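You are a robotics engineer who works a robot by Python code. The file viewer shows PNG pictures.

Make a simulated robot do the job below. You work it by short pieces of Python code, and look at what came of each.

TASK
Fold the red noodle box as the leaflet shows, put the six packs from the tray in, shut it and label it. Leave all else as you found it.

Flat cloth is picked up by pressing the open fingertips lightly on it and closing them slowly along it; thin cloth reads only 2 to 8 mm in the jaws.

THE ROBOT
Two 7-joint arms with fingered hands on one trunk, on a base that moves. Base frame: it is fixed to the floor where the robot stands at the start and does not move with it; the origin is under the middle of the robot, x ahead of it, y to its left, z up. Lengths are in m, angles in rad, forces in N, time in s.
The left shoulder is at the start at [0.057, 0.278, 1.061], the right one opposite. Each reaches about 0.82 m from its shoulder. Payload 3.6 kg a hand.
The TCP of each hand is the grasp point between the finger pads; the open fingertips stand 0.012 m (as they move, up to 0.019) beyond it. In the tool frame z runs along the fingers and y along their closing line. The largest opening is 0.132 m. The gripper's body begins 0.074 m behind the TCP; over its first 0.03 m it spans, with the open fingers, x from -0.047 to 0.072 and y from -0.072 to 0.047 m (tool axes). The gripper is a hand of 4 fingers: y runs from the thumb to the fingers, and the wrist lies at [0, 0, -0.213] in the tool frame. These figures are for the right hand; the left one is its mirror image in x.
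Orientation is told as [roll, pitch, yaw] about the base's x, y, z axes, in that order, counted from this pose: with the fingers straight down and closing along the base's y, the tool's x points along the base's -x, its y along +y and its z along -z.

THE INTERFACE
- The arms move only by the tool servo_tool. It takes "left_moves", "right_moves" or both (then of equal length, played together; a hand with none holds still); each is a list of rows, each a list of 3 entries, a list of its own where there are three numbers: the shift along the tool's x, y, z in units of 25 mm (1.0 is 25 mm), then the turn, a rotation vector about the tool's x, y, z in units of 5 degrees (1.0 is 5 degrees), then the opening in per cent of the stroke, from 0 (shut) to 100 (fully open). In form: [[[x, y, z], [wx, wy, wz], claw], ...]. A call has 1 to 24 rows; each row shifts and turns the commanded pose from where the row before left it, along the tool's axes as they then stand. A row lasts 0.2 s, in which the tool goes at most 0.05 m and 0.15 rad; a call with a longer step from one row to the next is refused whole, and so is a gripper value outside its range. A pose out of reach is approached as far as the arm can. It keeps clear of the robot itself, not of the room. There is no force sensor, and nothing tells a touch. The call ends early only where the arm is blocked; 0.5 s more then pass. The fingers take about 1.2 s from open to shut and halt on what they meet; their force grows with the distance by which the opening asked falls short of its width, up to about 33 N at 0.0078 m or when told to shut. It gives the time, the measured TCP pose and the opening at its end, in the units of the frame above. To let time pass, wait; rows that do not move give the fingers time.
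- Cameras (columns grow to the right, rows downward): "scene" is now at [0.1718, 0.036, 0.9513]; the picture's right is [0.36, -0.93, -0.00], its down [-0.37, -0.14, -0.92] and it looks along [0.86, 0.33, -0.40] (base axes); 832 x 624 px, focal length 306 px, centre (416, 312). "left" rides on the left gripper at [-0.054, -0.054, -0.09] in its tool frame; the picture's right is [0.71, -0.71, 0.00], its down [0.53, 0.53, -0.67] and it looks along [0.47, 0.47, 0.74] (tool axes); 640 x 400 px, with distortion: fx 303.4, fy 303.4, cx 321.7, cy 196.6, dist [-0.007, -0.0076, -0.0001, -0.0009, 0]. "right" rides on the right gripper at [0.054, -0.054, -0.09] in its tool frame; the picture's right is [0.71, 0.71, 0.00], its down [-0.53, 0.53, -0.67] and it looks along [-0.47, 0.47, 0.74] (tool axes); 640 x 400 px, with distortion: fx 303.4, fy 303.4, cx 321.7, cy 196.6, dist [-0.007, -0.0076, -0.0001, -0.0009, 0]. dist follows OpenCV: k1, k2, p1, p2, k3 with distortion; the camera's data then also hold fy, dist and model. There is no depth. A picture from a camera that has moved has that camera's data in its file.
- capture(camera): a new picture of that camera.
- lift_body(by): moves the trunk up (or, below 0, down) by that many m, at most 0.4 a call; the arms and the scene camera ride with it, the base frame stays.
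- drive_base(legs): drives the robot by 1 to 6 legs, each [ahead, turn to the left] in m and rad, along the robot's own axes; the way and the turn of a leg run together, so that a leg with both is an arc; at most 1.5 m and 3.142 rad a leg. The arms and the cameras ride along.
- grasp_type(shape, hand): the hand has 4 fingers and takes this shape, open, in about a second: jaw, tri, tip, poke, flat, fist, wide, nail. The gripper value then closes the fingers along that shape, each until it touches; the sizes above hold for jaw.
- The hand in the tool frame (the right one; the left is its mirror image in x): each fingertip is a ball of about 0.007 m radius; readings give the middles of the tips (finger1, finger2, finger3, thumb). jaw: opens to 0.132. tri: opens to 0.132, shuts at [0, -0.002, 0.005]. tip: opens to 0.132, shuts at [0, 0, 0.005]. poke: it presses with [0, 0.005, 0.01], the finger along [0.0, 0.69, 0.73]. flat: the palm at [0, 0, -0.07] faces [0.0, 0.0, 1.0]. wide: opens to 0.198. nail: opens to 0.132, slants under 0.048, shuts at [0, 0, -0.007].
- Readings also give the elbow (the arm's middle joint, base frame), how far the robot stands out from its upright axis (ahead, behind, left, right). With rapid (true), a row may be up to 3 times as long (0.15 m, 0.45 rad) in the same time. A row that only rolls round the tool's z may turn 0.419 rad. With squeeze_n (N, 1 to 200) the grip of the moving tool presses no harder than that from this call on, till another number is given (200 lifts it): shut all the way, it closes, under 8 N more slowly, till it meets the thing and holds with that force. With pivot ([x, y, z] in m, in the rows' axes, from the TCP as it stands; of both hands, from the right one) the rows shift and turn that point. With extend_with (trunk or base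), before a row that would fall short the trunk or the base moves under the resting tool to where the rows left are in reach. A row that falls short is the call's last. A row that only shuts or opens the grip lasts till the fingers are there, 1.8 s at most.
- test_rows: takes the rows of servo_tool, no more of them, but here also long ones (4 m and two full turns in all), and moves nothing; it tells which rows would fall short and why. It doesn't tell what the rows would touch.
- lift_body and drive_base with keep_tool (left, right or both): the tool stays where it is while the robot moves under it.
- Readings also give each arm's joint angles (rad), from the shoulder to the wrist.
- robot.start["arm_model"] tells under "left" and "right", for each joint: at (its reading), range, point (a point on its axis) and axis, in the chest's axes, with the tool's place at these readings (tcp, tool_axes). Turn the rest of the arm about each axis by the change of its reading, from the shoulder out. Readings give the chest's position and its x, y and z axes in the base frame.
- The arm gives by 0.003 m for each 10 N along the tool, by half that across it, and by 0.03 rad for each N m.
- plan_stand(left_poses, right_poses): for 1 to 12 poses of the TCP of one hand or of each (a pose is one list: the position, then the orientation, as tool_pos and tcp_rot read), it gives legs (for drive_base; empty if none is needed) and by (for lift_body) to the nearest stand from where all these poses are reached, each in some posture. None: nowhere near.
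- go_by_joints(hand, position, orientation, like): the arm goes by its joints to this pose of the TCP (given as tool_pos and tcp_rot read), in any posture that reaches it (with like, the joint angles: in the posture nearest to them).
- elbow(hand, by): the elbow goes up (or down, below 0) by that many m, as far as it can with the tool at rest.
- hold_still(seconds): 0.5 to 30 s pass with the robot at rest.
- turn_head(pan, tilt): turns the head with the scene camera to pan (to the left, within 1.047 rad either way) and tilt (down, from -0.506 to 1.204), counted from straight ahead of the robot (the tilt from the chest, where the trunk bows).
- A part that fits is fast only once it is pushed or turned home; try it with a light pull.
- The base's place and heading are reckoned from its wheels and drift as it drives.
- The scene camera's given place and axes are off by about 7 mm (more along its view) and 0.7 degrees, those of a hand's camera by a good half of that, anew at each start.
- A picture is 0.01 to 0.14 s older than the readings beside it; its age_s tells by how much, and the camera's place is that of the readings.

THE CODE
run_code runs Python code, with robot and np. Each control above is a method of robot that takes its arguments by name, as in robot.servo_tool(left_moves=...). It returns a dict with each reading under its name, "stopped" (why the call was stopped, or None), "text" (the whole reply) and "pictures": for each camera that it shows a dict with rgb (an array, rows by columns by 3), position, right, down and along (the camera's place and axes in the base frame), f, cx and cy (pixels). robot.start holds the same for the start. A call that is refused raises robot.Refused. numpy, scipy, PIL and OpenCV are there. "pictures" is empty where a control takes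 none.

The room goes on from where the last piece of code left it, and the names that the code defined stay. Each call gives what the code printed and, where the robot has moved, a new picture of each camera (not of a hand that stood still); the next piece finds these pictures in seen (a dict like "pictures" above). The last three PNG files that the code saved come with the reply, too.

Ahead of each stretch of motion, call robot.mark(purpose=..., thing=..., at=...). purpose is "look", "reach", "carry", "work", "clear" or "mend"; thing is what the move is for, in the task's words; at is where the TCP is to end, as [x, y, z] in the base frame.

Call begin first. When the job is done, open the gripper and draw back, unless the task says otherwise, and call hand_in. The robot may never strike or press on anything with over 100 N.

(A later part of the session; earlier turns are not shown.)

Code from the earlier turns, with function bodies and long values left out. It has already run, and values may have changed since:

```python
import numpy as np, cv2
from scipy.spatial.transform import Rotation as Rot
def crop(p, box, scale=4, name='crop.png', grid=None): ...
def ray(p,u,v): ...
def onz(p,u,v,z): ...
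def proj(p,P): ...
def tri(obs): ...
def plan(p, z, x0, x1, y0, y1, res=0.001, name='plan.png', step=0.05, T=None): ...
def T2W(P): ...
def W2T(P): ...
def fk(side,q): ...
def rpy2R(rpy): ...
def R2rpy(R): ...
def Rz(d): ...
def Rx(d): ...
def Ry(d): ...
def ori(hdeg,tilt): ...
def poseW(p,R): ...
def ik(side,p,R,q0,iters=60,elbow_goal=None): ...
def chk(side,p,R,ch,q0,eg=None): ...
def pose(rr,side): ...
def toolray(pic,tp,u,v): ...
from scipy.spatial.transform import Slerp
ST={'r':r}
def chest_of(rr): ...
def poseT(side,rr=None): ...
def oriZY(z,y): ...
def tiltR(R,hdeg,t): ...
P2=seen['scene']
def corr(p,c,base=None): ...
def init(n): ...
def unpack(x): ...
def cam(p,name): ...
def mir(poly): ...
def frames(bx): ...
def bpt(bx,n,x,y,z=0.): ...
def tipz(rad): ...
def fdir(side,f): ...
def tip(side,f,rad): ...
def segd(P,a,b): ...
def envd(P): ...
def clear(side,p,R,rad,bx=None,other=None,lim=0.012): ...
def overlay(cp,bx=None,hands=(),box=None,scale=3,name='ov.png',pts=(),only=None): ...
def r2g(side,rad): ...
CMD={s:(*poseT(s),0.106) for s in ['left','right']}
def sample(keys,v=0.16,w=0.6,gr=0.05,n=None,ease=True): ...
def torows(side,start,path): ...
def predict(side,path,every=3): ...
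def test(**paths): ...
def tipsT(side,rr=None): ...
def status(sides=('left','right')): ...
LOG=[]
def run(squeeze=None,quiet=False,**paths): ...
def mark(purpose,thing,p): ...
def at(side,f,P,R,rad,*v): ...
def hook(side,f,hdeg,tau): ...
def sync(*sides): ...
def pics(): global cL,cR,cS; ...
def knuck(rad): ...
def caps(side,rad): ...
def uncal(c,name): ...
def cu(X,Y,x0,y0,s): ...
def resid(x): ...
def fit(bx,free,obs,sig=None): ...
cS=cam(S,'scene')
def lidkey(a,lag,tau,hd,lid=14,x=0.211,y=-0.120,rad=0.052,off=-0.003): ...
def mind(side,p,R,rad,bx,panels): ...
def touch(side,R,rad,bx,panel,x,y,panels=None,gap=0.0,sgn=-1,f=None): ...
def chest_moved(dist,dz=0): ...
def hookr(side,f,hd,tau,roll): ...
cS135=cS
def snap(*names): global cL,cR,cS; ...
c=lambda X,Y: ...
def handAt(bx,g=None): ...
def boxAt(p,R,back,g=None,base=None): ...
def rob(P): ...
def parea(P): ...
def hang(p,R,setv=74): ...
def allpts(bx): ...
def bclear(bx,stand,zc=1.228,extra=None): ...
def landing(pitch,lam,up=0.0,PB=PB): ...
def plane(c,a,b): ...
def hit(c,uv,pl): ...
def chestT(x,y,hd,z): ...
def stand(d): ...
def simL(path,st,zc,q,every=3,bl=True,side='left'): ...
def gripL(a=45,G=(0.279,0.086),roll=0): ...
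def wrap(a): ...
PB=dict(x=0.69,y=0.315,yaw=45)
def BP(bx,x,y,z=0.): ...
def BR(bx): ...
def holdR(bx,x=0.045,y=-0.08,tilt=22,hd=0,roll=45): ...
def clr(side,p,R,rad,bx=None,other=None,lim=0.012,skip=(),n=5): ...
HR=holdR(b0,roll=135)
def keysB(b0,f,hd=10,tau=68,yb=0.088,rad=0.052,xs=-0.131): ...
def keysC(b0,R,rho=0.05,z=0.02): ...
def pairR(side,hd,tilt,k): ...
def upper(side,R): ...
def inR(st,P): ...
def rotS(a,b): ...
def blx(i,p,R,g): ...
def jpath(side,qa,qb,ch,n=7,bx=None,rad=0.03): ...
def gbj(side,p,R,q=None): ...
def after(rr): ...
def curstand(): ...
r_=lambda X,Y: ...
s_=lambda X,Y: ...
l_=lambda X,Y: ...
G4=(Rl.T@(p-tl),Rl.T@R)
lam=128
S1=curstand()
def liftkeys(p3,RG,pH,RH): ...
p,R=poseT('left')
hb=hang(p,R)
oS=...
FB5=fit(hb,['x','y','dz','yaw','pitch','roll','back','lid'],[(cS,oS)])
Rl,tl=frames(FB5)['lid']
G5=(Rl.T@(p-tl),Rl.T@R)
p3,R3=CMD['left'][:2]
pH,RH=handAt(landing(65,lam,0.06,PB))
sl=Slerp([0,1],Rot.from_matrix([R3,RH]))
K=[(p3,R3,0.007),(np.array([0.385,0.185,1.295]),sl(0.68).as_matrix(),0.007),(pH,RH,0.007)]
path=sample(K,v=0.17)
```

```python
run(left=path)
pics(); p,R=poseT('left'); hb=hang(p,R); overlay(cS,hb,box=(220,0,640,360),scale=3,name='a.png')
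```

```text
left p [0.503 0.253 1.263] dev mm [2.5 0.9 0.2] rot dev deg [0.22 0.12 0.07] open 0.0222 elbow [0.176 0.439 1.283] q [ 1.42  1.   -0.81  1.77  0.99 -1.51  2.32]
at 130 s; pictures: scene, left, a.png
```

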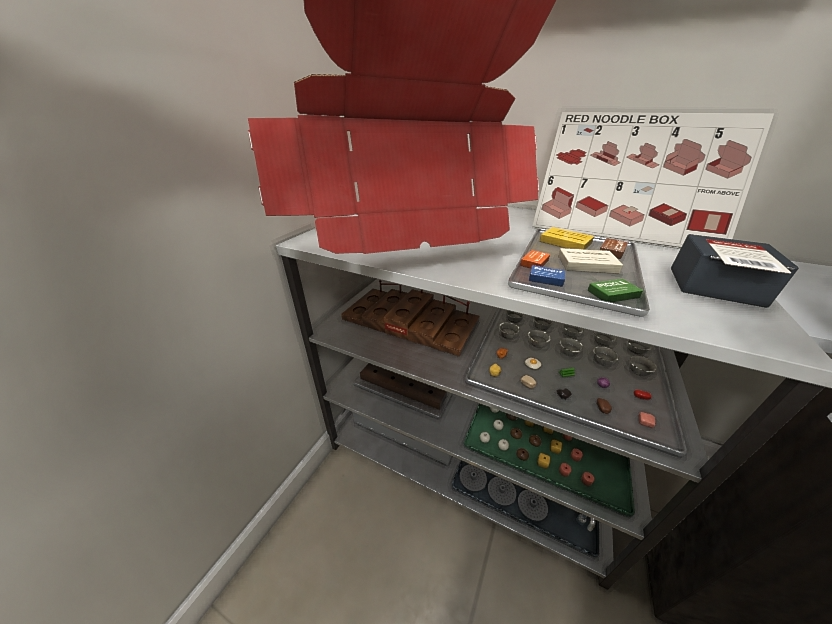

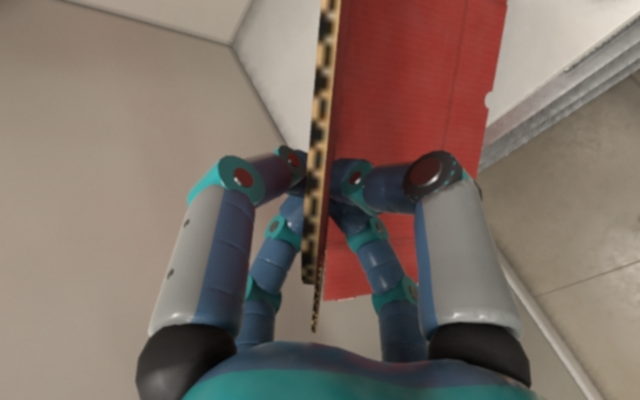

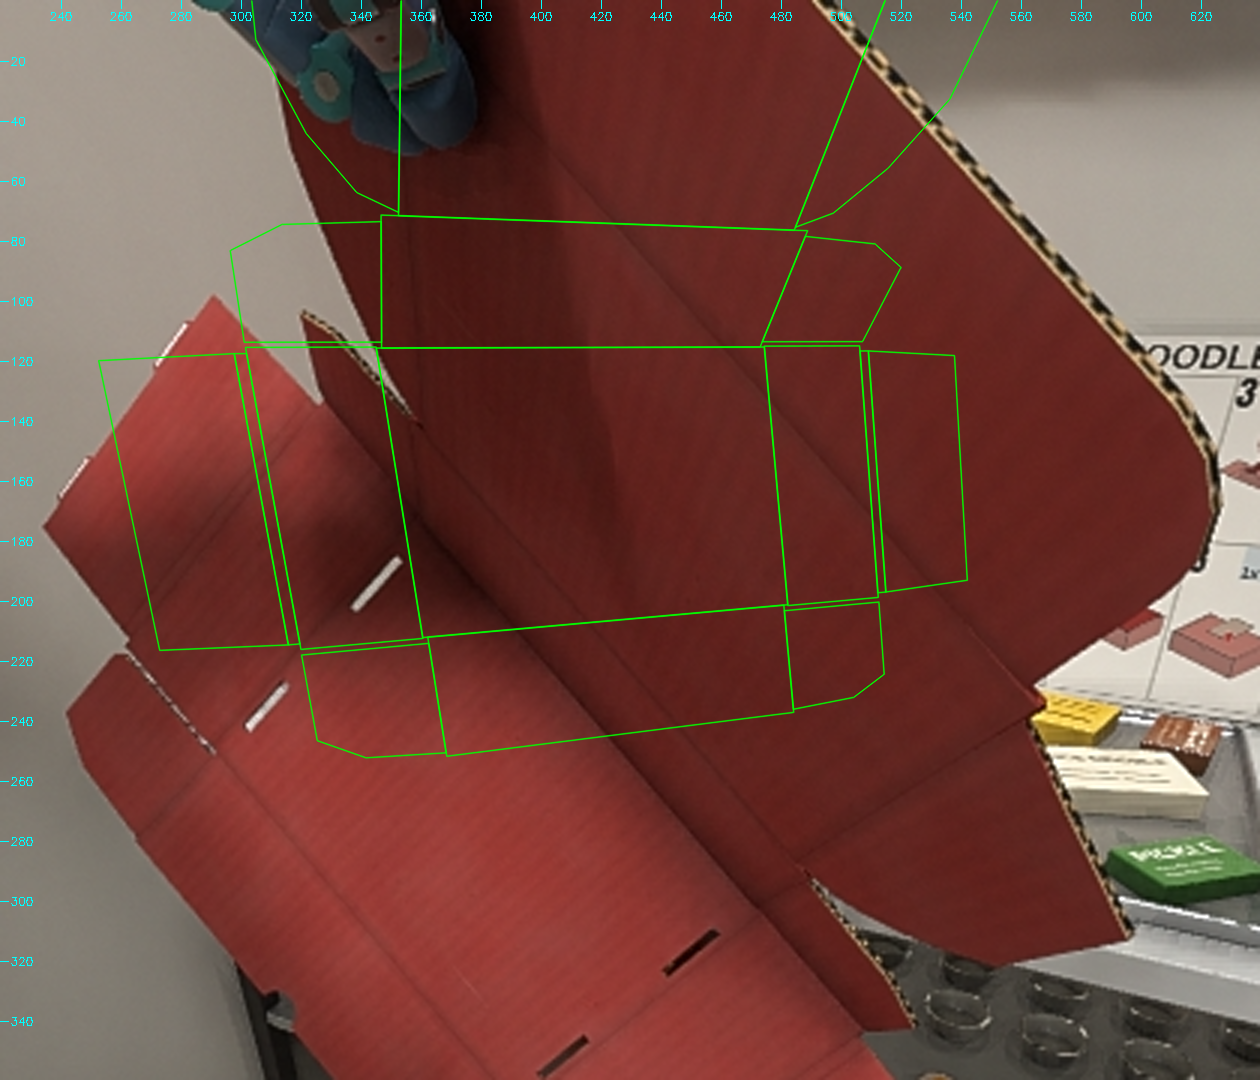

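```python
pics(); p,R=poseT('left')
oS={'LWf':(265.5,215),'LWb':(249,118),'RWf':(538,201),'RWb':(535,126),'sLf':(356.5,192),'sLb':(350,141),'sRf':(473,188),'sRb':(470.5,143.5),'LFe':(319.5,246.5),'nL':(419.5,248),'nR':(430,246.5),'LBe':(294,84),'RBe':(515,97),'VL':(349,72),'V':(484,83)}
FB6=fit(hb,['x','y','dz','yaw','pitch','roll','back'],[(cS,oS)])
Rl,tl=frames(FB6)['lid']; G6=(Rl.T@(p-tl),Rl.T@R); print(G6,hb['back'],np.degrees(Rot.from_matrix(G6[1]@G5[1].T).as_rotvec()))
overlay(cS,FB6,box=(220,0,640,360),scale=3,name='a.png')
print('tray corners',onz(cS,508,285,0.856),onz(cS,648,313,0.856),onz(cS,535,229,0.856),'table corner',onz(cS,277,245,0.84))
```

```text
{'x': 0.6276, 'y': 0.2616, 'dz': 0.1847, 'yaw': 40.3455, 'pitch': -63.9571, 'roll': 4.869, 'back': 61.2651} res [ 0.7  0.   0.   0.2  0.1 -0.3 -0.4  1.   0.1 -0.4 -0.1 -0.   0.6 -0.5 -0.4 -1.1 -0.7  0.5 -0.6  0.3  0.   0.7 -0.  -1.3  1.8 -0.2  0.7  0.9 -1.9 -0. ]
(array([0.285, 0.09 , 0.009]), array([[-0.42 , -0.294, -0.859],
       [ 0.536,  0.683, -0.496],
       [ 0.732, -0.668, -0.129]])) 62.83071739371738 [ 1.408 -2.758  1.312]
tray corners [0.579 0.059 0.856] [ 0.584 -0.149  0.856] [0.904 0.06  0.856] table corner [0.566 0.6   0.84 ]
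at 130 s; pictures: a.png
```

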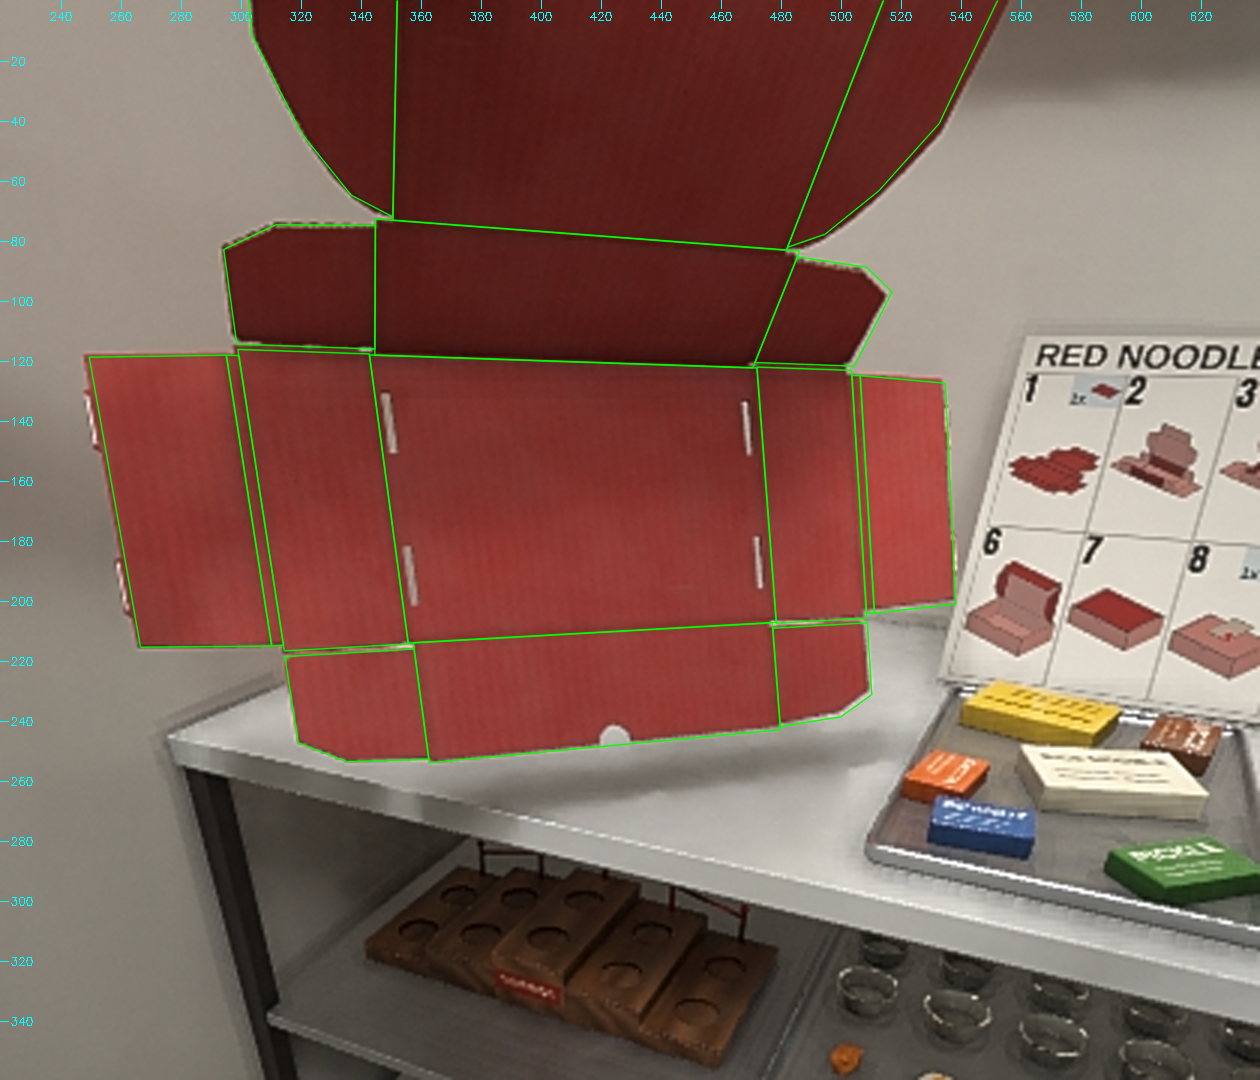

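```python
def blendG(a,b,s): return (a[0]*(1-s)+b[0]*s,Slerp([0,1],Rot.from_matrix([a[1],b[1]]))(s).as_matrix())
GF=gripL(a=30,G=(0.281,0.0875),roll=90); GF=blendG(GF,G6,0.3); print(GF)
K=[CMD['left'][:3]]
for pt,lm,up,s in [(65,127,0.012,0.1),(58,128,0,0.4),(42,133,0,0.7),(21,141,0,1),(0,151,0,1)]:
    K.append((*handAt(landing(pt,lm,up,PB),blendG(G6,GF,s)),0.007))
path=sample(K,v=0.14); print(len(path)); predict('left',path,4); print(test(left=path))
mark('mend','red noodle box (fallen blank): set it down on the table',K[-1][0])
run(left=path)
```

```text
(array([0.285, 0.09 , 0.003]), array([[-0.373, -0.335, -0.865],
       [ 0.59 ,  0.634, -0.5  ],
       [ 0.716, -0.697, -0.039]]))
14
l 0 [0.498 0.25  1.248] [ 1.38  1.01 -0.82  1.82  0.95 -1.49  2.36] err 0.0000 d 0.415 [0.17 0.44 1.27]
l 4 [0.529 0.281 1.16 ] [ 1.2   1.02 -0.89  1.79  0.77 -1.26  2.33] err 0.0000 d 0.422 [0.16 0.46 1.23]
l 8 [0.554 0.306 1.058] [ 1.02  0.96 -0.99  1.69  0.44 -1.04  2.37] err 0.0000 d 0.443 [0.15 0.46 1.17]
l 12 [0.552 0.304 0.954] [ 0.83  0.81 -1.06  1.55 -0.05 -0.93  2.55] err 0.0000 d 0.469 [0.13 0.43 1.1 ]
l 13 [0.55  0.303 0.94 ] [ 0.81  0.78 -1.07  1.53 -0.12 -0.92  2.58] err 0.0000 d 0.474 [0.13 0.43 1.09]
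every row is in reach
left fingertips at the last pose, as now bent (base frame): [[0.608, 0.169, 0.946], [0.608, 0.179, 0.944], [0.604, 0.177, 0.933], [0.604, 0.166, 0.938]]
left p [0.551 0.299 0.945] dev mm [ 1.  -3.3  4.7] rot dev deg [ 0.79 -0.39 -0.25] open 0.0223 elbow [0.133 0.426 1.094] q [ 0.8   0.78 -1.06  1.54 -0.13 -0.93  2.56]
at 133 s; pictures: scene, left
```

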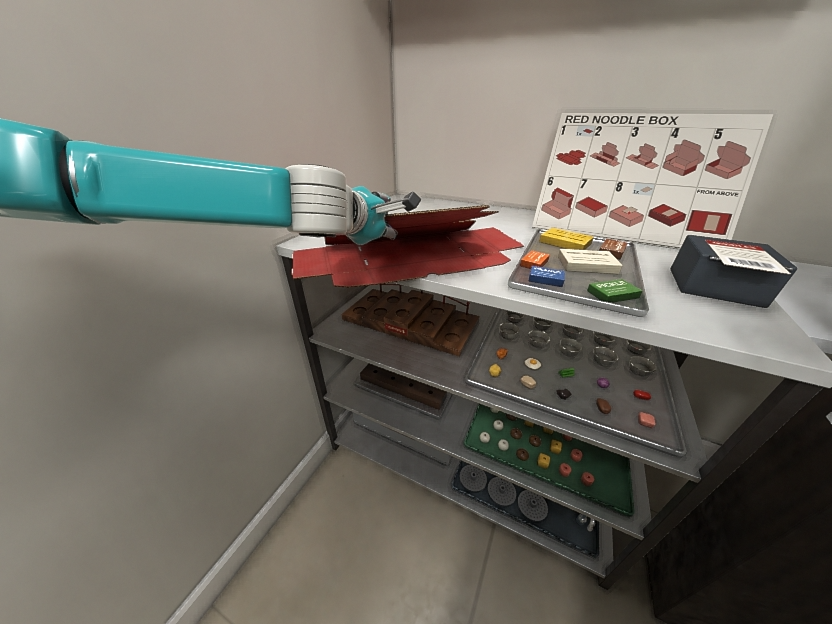

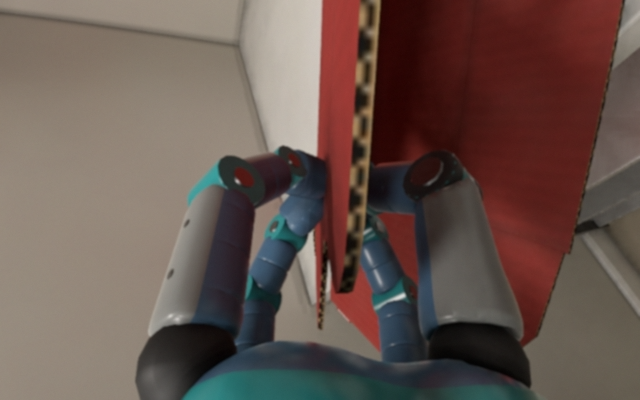

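```python
pics(); c_=robot.capture(camera='left'); print(c_['text'][:600])
p,R=poseT('left'); print('cam implied', W2T(seen['left']['position'])-CMD['left'][1]@np.array([-0.054,-0.054,-0.09])-CMD['left'][0])
overlay(cS,dict(PB,back=151),box=(270,170,550,310),scale=5,name='a.png'); crop(cS,(270,170,550,310),5,'b.png',20)
```

```text
taken
cam implied [-0.002 -0.004  0.003]
at 134 s; pictures: a.png, b.png
```

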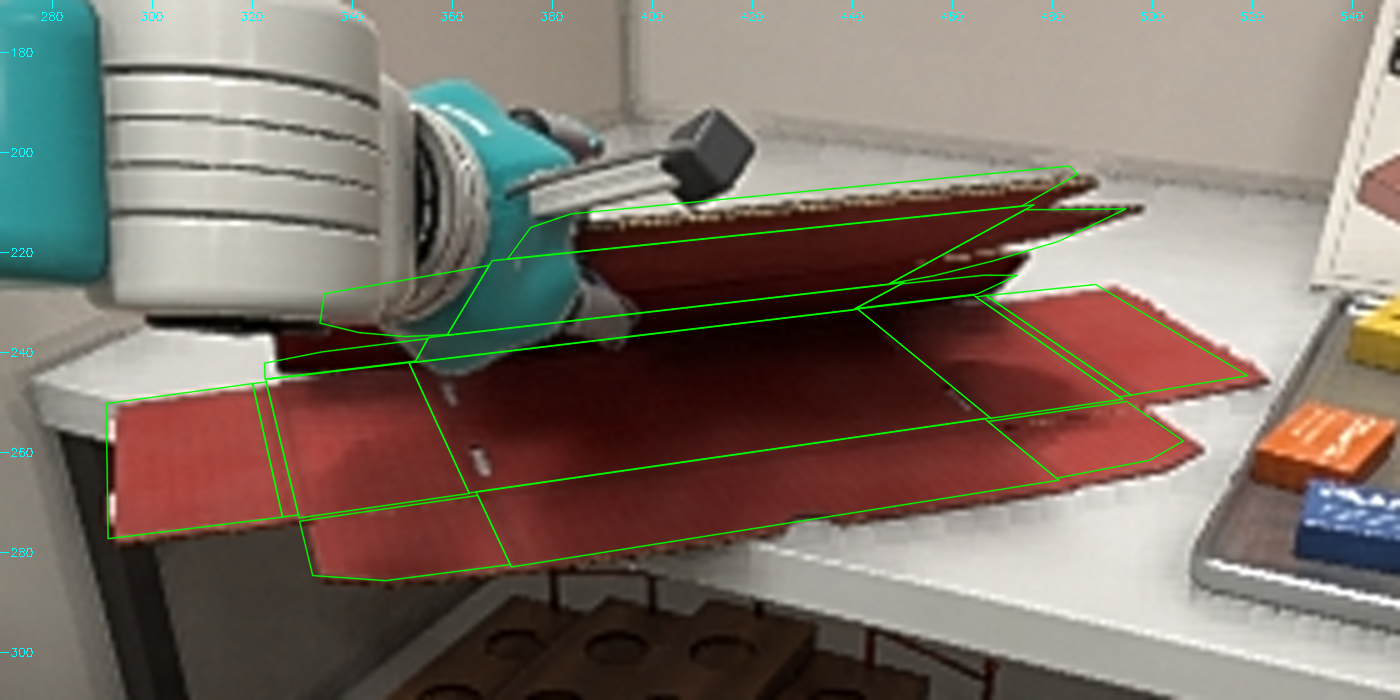

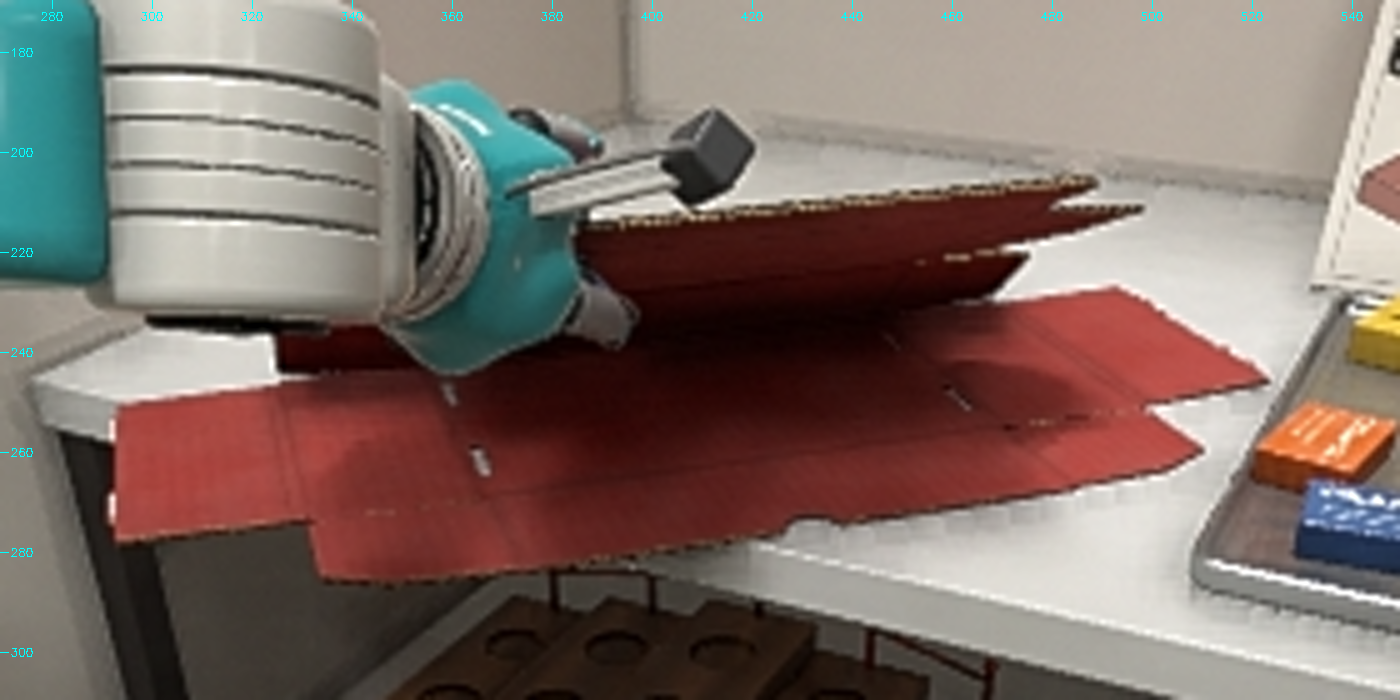

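```python
s_=lambda X,Y: cu(X,Y,270,170,5)
oS={'LWf':s_(116,542),'LWb':s_(117,407),'RWf':s_(1271,381),'RWb':s_(1116,286),'sLf':s_(481,461),'sRf':s_(958,401),'LFe':s_(322,578),'RFe':s_(1205,451),'nL':s_(785,528),'nR':s_(842,521),'RBe':s_(1029,255),'Df':s_(1144,209),('ebR',0.08,-0.187):s_(992,297),('ebL',0.08,0.187):s_(279,372)}
B7=fit(dict(PB,back=145,lid=8),['x','y','yaw','back','lid'],[(cS,oS)])
B7b=fit(dict(PB,back=145,lid=8),['x','y','yaw','back','lid','dz','pitch','roll'],[(cS,oS)])
Rl,tl=frames(B7)['lid']; print(Rl.T@(p-tl),Rl.T@R)
overlay(cS,B7,box=(270,170,550,310),scale=5,name='a.png'); overlay(cL,B7,scale=2,name='b.png')
print(ST['r']['text'])
```

```text
{'x': 0.6874, 'y': 0.3057, 'yaw': 44.2646, 'back': 135.7952, 'lid': 22.0083} res [ 0.4 -0.1  0.3 -0.5 -0.4  0.2 -0.1  0.5  0.1 -0.3  0.2 -1.   0.1  0.4 -0.4 -0.6  0.4  0.8 -0.5  0.5  0.4  0.1 -1.1  0.   0.6  0.2 -0.2  1.7]
{'x': 0.6862, 'y': 0.305, 'yaw': 44.3706, 'back': 136.0651, 'lid': 21.7995, 'dz': 0.001, 'pitch': 0.0022, 'roll': 0.0762} res [ 0.1 -0.3 -0.1 -0.7 -0.3  0.1 -0.1  0.4 -0.  -0.5  0.3 -1.2  0.   0.3 -0.1 -0.7  0.6  0.6 -0.3  0.4  0.5  0.  -0.7  0.   0.6  0.1 -0.5  1.5]
[ 0.286  0.09  -0.003] [[-0.291 -0.4   -0.869]
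 [ 0.594  0.637 -0.492]
 [ 0.75  -0.659  0.052]]
clock: 133.3
left_tool_pos: [0.6042, 0.169, 0.9446]
left_tcp_rot: [0.884, -0.935, -0.999]
left_opening: 0.0223
left_shape: wide
left_fingertips: [[-0.0065, 0.0002, 0.0007], [-0.0008, 0.0073, 0.0001], [0.0092, 0.0005, 0.0012], [0.0002, -0.0082, -0.0015]]
left_joint angles: [0.803, 0.785, -1.058, 1.536, -0.127, -0.927, 2.564]
left_elbow: [0.2244, 0.3856, 1.0943]
right_tool_pos: [0.3009, -0.256, 1.1199]
right_tcp_rot: [-0.275, -0.266, 0.911]
right_opening: 0.014
right_shape: wide
right_fingertips: [[0.0125, 0.0011, 0.0051], [-0.0005, 0.0135, 0.0046], [-0.013, -0.0001, 0.0049], [0.0003, -0.0144, 0.0051]]
right_joint angles: [1.22, 0.963, -0.782, 2.279, -1.796, 1.773, 2.04]
right_elbow: [0.1571, -0.5331, 1.2258]
left joints allow a turn about the tool's z of: [6.283, -1.92]
trunk travel left (down, up): [-0.508, 0.167]
robot x, y, heading: [-0.0766, -0.0357, -0.111]
stands out: [0.666, 0.258, 0.527, 0.539]
chest position: [-0.0762, -0.0349, 1.231]
chest axes: [[0.9935, -0.1138, -0.0089], [0.1138, 0.9935, 0.0002], [0.0088, -0.0012, 1.0]]
head pan, tilt: [0.349, 0.599]
at 134 s; pictures: a.png, b.png
```

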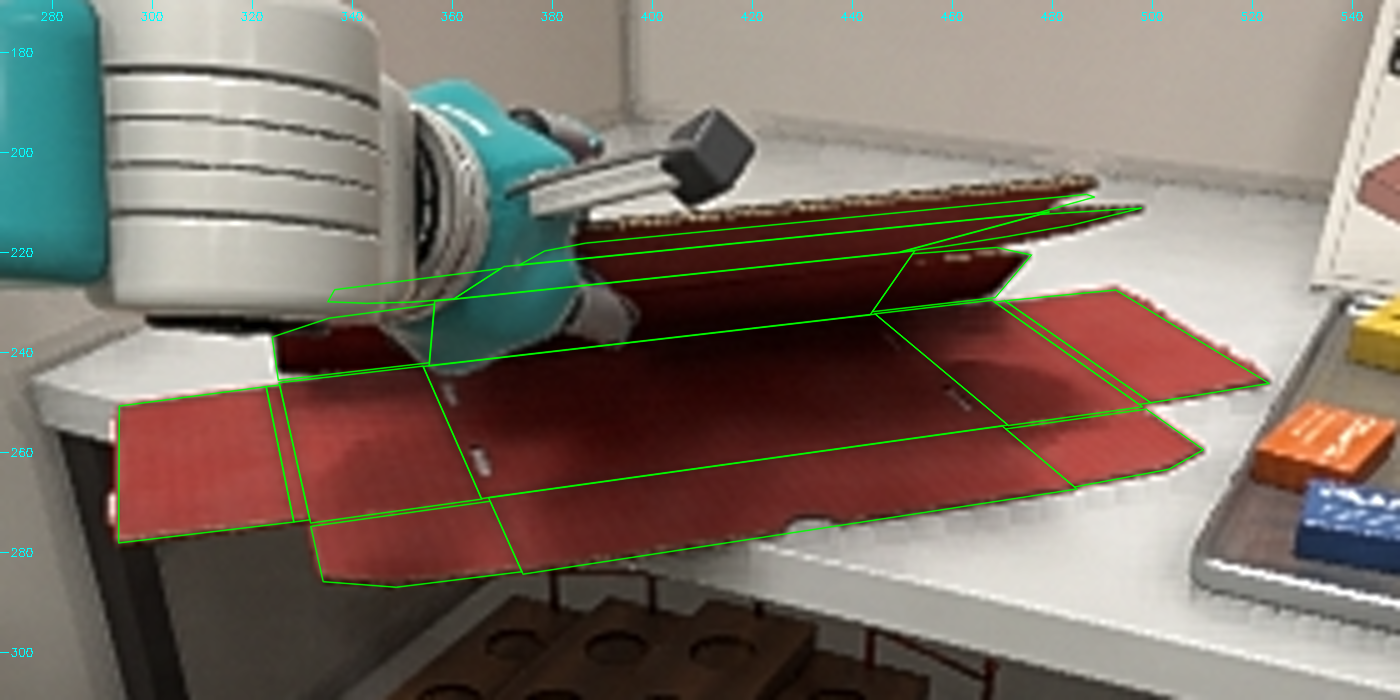

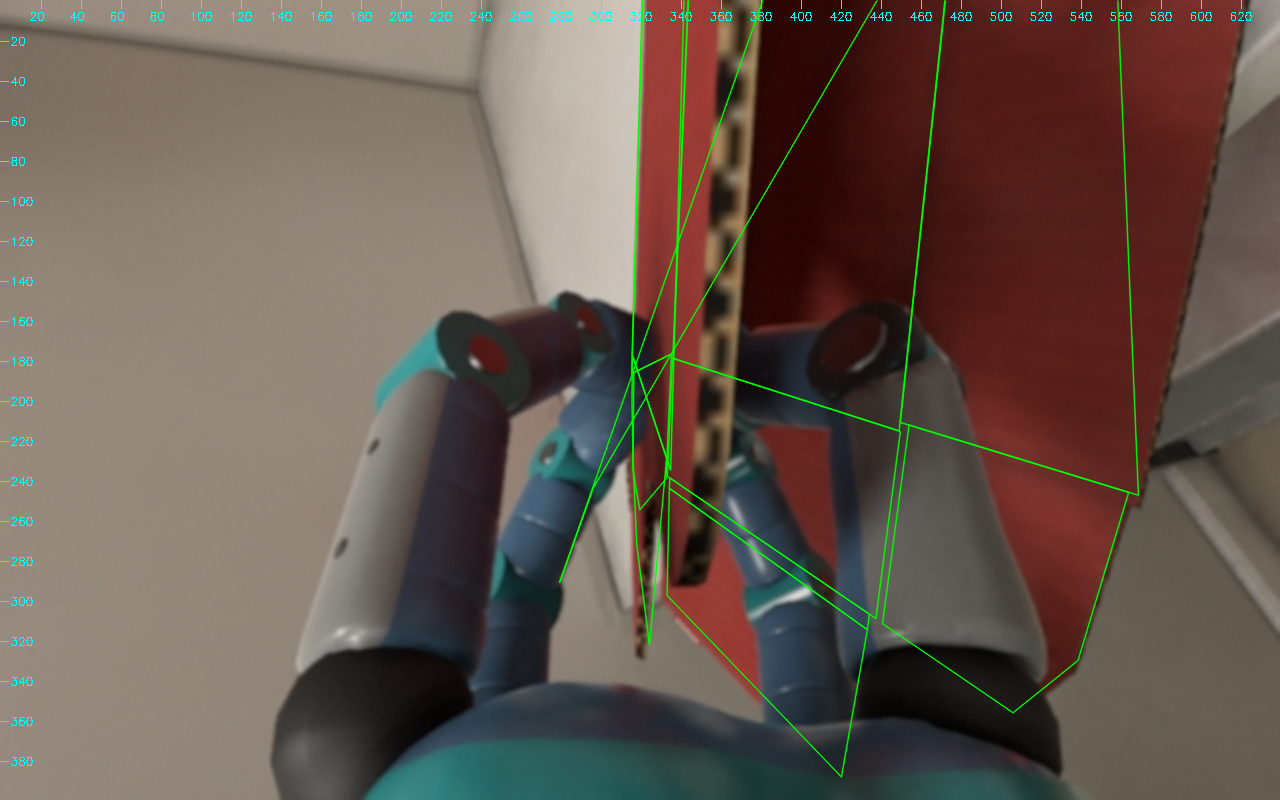

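```python
cP2=cam(P2,'scene')
print('floor corner',onz(cP2,604,583,0),onz(cP2,617,623,0))
print('now',onz(cS,647,560,0),onz(cS,654,622,0))
def vline(c,uv,xy):
    o,d=ray(c,*uv); t=((np.array(xy)-o[:2])@d[:2])/(d[:2]@d[:2]); return o+t*d
for xy in [(0.646,-0.461),(0.568,-0.465)]:
    print(xy,[vline(cP2,uv,xy) for uv in [(831,236),(760,335),(720,385)]],proj(cP2,np.array([[*xy,z] for z in (0,0.5,0.84,1.1,1.3)])).round(0).tolist())
    print(proj(cS,np.array([[*xy,z] for z in (0,0.5,0.84,1.1,1.3)])).round(0).tolist())
crop(cS,(620,200,832,624),3,'a.png',20)
```

```text
floor corner [ 0.671 -0.462  0.   ] [ 0.579 -0.471  0.   ]
now [ 0.694 -0.468  0.   ] [ 0.548 -0.468  0.   ]
(0.646, -0.461) [array([ 0.681, -0.421,  1.114]), array([ 0.682, -0.421,  0.95 ]), array([ 0.685, -0.417,  0.835])] [[606.0, 593.0], [677.0, 508.0], [766.0, 403.0], [888.0, 257.0], [1062.0, 50.0]]
[[646.0, 577.0], [754.0, 488.0], [913.0, 358.0], [1190.0, 129.0], [1774.0, -351.0]]
(0.568, -0.465) [array([ 0.64 , -0.384,  1.124]), array([ 0.64 , -0.384,  0.973]), array([ 0.642, -0.38 ,  0.868])] [[616.0, 628.0], [698.0, 549.0], [808.0, 443.0], [974.0, 284.0], [1242.0, 27.0]]
[[651.0, 612.0], [774.0, 531.0], [972.0, 401.0], [1375.0, 136.0], [2585.0, -660.0]]
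at 134 s; pictures: a.png
```

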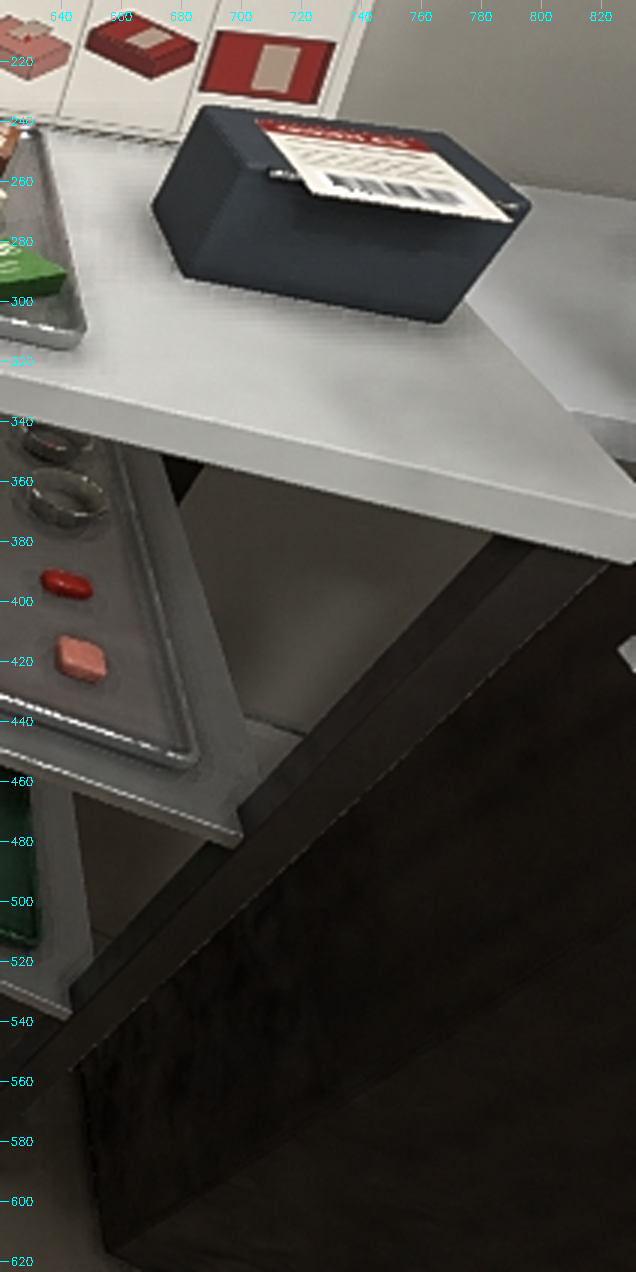

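```python
S1=curstand(); qr=np.array(ST['r']['right_joint angles']); pr,Rr=CMD['right'][:2]
def toR(st,P): return Rot.from_euler('z',-st[2]).apply(np.array(P)-[st[0],st[1],0])
def drive(st,legs,n=6):
    x,y,h=st; out=[]
    for d,a in legs:
        for i in range(n):
            x+=d/n*np.cos(h+a/n/2); y+=d/n*np.sin(h+a/n/2); h+=a/n; out.append((x,y,h))
    return out
legs=[[0.205,0.0],[0.085,0.467]]; D=drive(S1,legs); print(D[-1])
for P,t in [([0.42,-0.17,0.97],10),([0.42,-0.17,0.97],25),([0.38,-0.14,0.96],15),([0.45,-0.12,0.98],25)]:
    pt=inR(S1,P); Rt=tiltR(Rr,30,t); ch=chest_of(ST['r']); q=qr.copy()
    for p,R,g in sample([(pr,Rr,.014),(pt,Rt,.014)]): q,e,el,d=chk('right',p,R,ch,q)
    eR=toR(S1,el); print(P,t,q.round(2),e,eR,'panel clearance',min(np.hypot(max(0,0.55-inR(s,eR)[0]),max(0,inR(s,eR)[1]+0.465)) for s in D)-0.073,'hand end',inR(D[-1],P))
q=np.array(ST['r']['left_joint angles'])
for s in D[1::2]:
    q,e,el,d=chk('left',*CMD['left'][:2],chestT(*s,1.23),q); print(np.round(s,2),q.round(2),el,round(d,2))
B7r=dict(B7)
```

```text
(np.float64(0.21621035992575266), np.float64(-3.0510337769144337e-05), 0.5804999999999999)
[0.42, -0.17, 0.97] 10 [ 0.87  0.92 -1.04  2.29 -2.44  1.46  2.03] 1.9850756511841633e-06 [ 0.248 -0.481  1.13 ] panel clearance -0.02508457171735963 hand end [0.661 0.088 0.97 ]
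[0.42, -0.17, 0.97] 25 [ 0.72  0.96 -1.07  2.38 -2.82  1.33  2.12] 5.291405666417072e-06 [ 0.213 -0.499  1.106] panel clearance -0.02411685909279939 hand end [0.661 0.088 0.97 ]
[0.38, -0.14, 0.96] 15 [ 0.85  0.84 -1.16  2.41 -2.67  1.55  2.2 ] 2.369580965339818e-06 [ 0.251 -0.464  1.107] panel clearance -0.008315109486342662 hand end [0.611 0.091 0.96 ]
[0.45, -0.12, 0.98] 25 [ 0.87  0.8  -1.12  2.25 -2.78  1.39  2.14] 2.6889842406529163e-06 [ 0.26  -0.452  1.106] panel clearance 4.099556983509778e-05 hand end [0.658 0.146 0.98 ]
[ 0.   -0.04  0.11] [ 0.68  0.88 -1.05  1.81 -0.19 -1.07  2.61] [0.16  0.463 1.083] 0.42
[ 0.07 -0.04  0.11] [ 0.56  0.96 -1.06  2.06 -0.27 -1.21  2.64] [0.19  0.49  1.079] 0.36
[ 0.14 -0.03  0.11] [ 0.44  1.02 -1.1   2.26 -0.39 -1.33  2.66] [0.222 0.511 1.075] 0.31
[ 0.16 -0.02  0.27] [ 0.52  0.9  -1.15  2.22 -0.37 -1.28  2.57] [0.201 0.502 1.057] 0.32
[ 0.19 -0.01  0.42] [ 0.6   0.77 -1.21  2.17 -0.36 -1.23  2.49] [0.184 0.491 1.044] 0.33
[ 0.22 -0.    0.58] [ 0.66  0.65 -1.27  2.12 -0.34 -1.19  2.43] [0.168 0.479 1.034] 0.34
at 134 s; pictures: none, as the robot has not moved
```

```python
mark('reach','red noodle box: right hand to hold its floor',HR[0])
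rr=robot.elbow(hand='right',by=0.21); ST['r']=rr; LOG.append(rr); status()
eR=toR(S1,W2T(rr['right_elbow'])); legs=[[0.225,0.0],[0.068,0.467]]; D=drive(S1,legs); print(D[-1],eR,rr['stands out'])
print('panel clearance',min(np.hypot(max(0,0.55-inR(s,eR)[0]),max(0,inR(s,eR)[1]+0.465)) for s in D)-0.073)
```

```text
left p [0.551 0.3   0.944] dev mm [ 1.  -2.7  4.3] rot dev deg [ 0.62 -0.31 -0.37] open 0.0223 elbow [0.135 0.429 1.089] q [ 0.8   0.78 -1.06  1.53 -0.13 -0.92  2.57]
right p [ 0.35  -0.182  1.12 ] dev mm [-1.4  3.1  1.7] rot dev deg [ 0.1  -0.05  0.  ] open 0.014 elbow [ 0.216 -0.469  1.433] q [ 2.13  1.15 -1.89  2.29 -1.57  1.    2.13]
(np.float64(0.22023580093011577), np.float64(-0.0034957637413707346), 0.5804999999999999) [ 0.234 -0.446  1.433] [0.667, 0.257, 0.527, 0.521]
panel clearance 0.006802812696415916
at 136 s; pictures: scene
```

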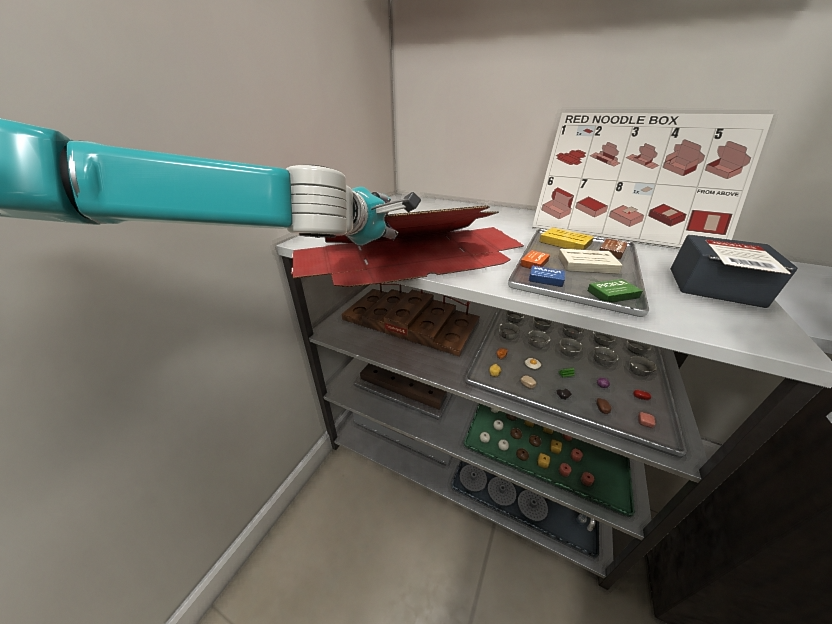

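```python
def pcl(D,eR): return min(np.hypot(max(0,0.55-inR(s,eR)[0]),max(0,inR(s,eR)[1]+0.465)) for s in D)-0.075
for legs in ([[0.19,0],[0.103,0.467]],[[0.16,0],[0.135,0.467]],[[0.13,0],[0.165,0.467]],[[0.17,0],[0.05,0.3],[0.072,0.167]],[[0.15,-0.1],[0.142,0.567]],[[0.12,-0.12],[0.175,0.587]]):
    D=drive(S1,legs,12); print(legs,np.round(D[-1],3),round(pcl(D,eR),3))
```

```text
[[0.19, 0], [0.103, 0.467]] [0.218 0.004 0.58 ] 0.014
[[0.16, 0], [0.135, 0.467]] [0.218 0.012 0.58 ] 0.025
[[0.13, 0], [0.165, 0.467]] [0.216 0.018 0.58 ] 0.033
[[0.17, 0], [0.05, 0.3], [0.072, 0.167]] [0.214 0.015 0.581] 0.028
[[0.15, -0.1], [0.142, 0.567]] [ 0.217 -0.001  0.58 ] 0.012
[[0.12, -0.12], [0.175, 0.587]] [0.219 0.003 0.58 ] 0.017
at 136 s; pictures: none, as the robot has not moved
```

```python
pt=inR(S1,[0.44,-0.125,1.13]); path=sample([CMD['right'][:3],(pt,CMD['right'][1],0.014)])
run(right=path)
eR=toR(S1,W2T(ST['r']['right_elbow'])); legs=[[0.165,0],[0.13,0.467]]; D=drive(S1,legs,12); c=pcl(D,eR); print(eR,c,D[-1])
if c>0.045:
    rr=robot.drive_base(legs=legs,keep_tool='left'); after(rr)
```

```text
right p [ 0.385 -0.123  1.13 ] dev mm [ 0.1  2.8 -0.2] rot dev deg [-0.1  -0.08 -0.14] open 0.014 elbow [ 0.246 -0.407  1.435] q [ 2.13  0.95 -1.84  2.06 -1.48  1.01  2.09]
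[ 0.271 -0.389  1.435] 0.06376862343780447 (np.float64(0.21838975177964662), np.float64(0.010599595636048703), 0.5805)
stopped None stand (0.2217, -0.0094, 0.5785) chest z 1.2317
left p [0.546 0.304 0.942] dev mm [0. 0. 0.] rot dev deg [0. 0. 0.] open 0.0222 elbow [0.16  0.477 1.037] q [ 0.63  0.69 -1.27  2.17 -0.36 -1.2   2.43]
right p [0.649 0.15  1.13 ] dev mm [0. 0. 0.] rot dev deg [0. 0. 0.] open 0.014 elbow [ 0.664 -0.164  1.438] q [ 2.12  0.88 -1.82  2.03 -1.48  1.02  2.13]
at 145 s; pictures: scene, right, left
```

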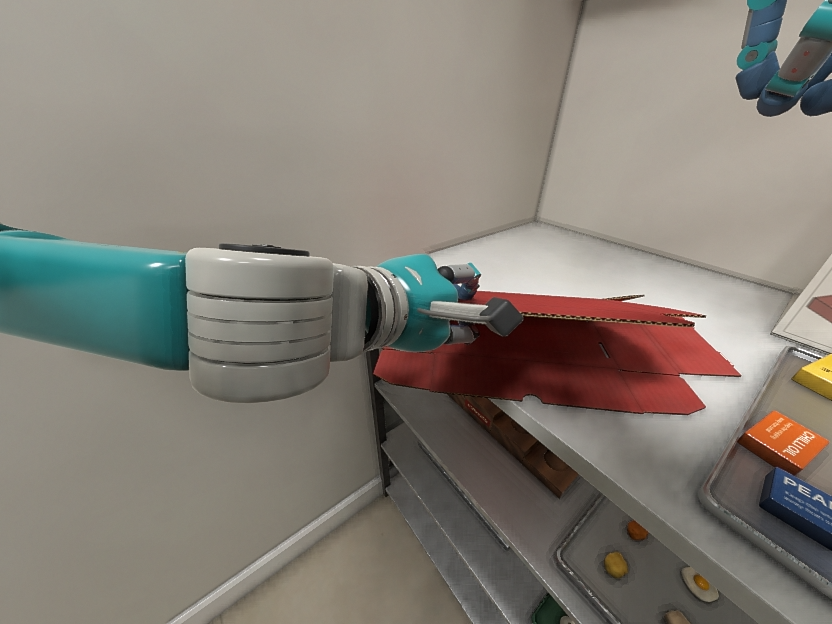

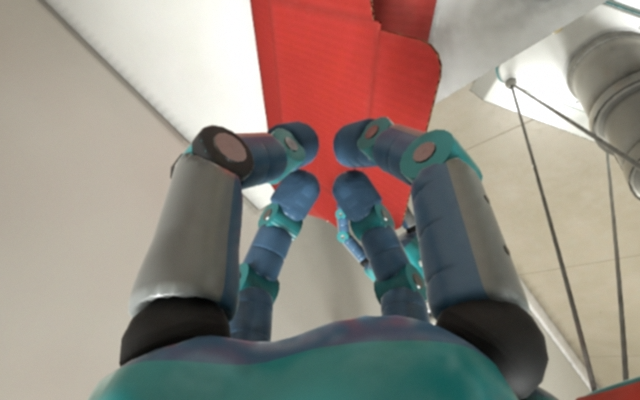

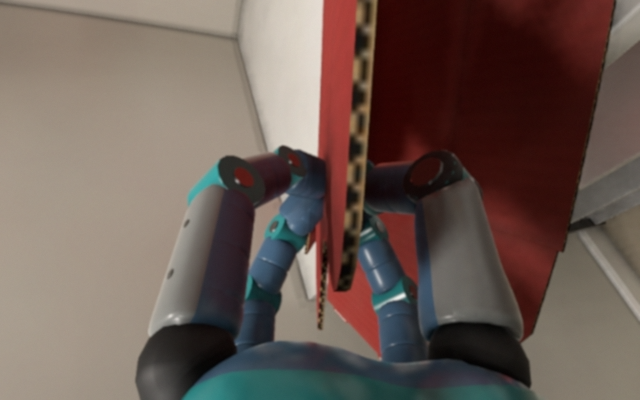

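```python
pics()
crop(cS,(360,200,832,520),3,'a.png',20); crop(cS135,(200,150,832,520),2.5,'b.png',20)
oS={'RWf':(740.5,376.5),'RFe':(705,408.5),'nL':(522.5,400.5),'nR':(542.5,403),'sRf':(604,350.5),'LFe':(374,371),'Df':(705.5,316)}
B8=fit(B7,['x','y','yaw','back','lid'],[(cS,oS)])
overlay(cS,B8,box=(360,200,832,520),scale=3,name='c.png')
print('back-left corner',onz(cS,535.5,220,0.84),'edge',onz(cS,600,490,0.84),onz(cS,700,583,0.84))
```

```text
{'x': 0.684, 'y': 0.3124, 'yaw': 44.8515, 'back': 145.2372, 'lid': 7.5158} res [ 0.2  0.9  0.4 -0.7 -0.4 -0.3 -0.1 -0.6  0.1 -0.6 -0.1  2.1 -0.  -0. ]
back-left corner [1.157 0.608 0.84 ] edge [0.548 0.117 0.84 ] [0.541 0.044 0.84 ]
at 145 s; pictures: a.png, b.png, c.png
```

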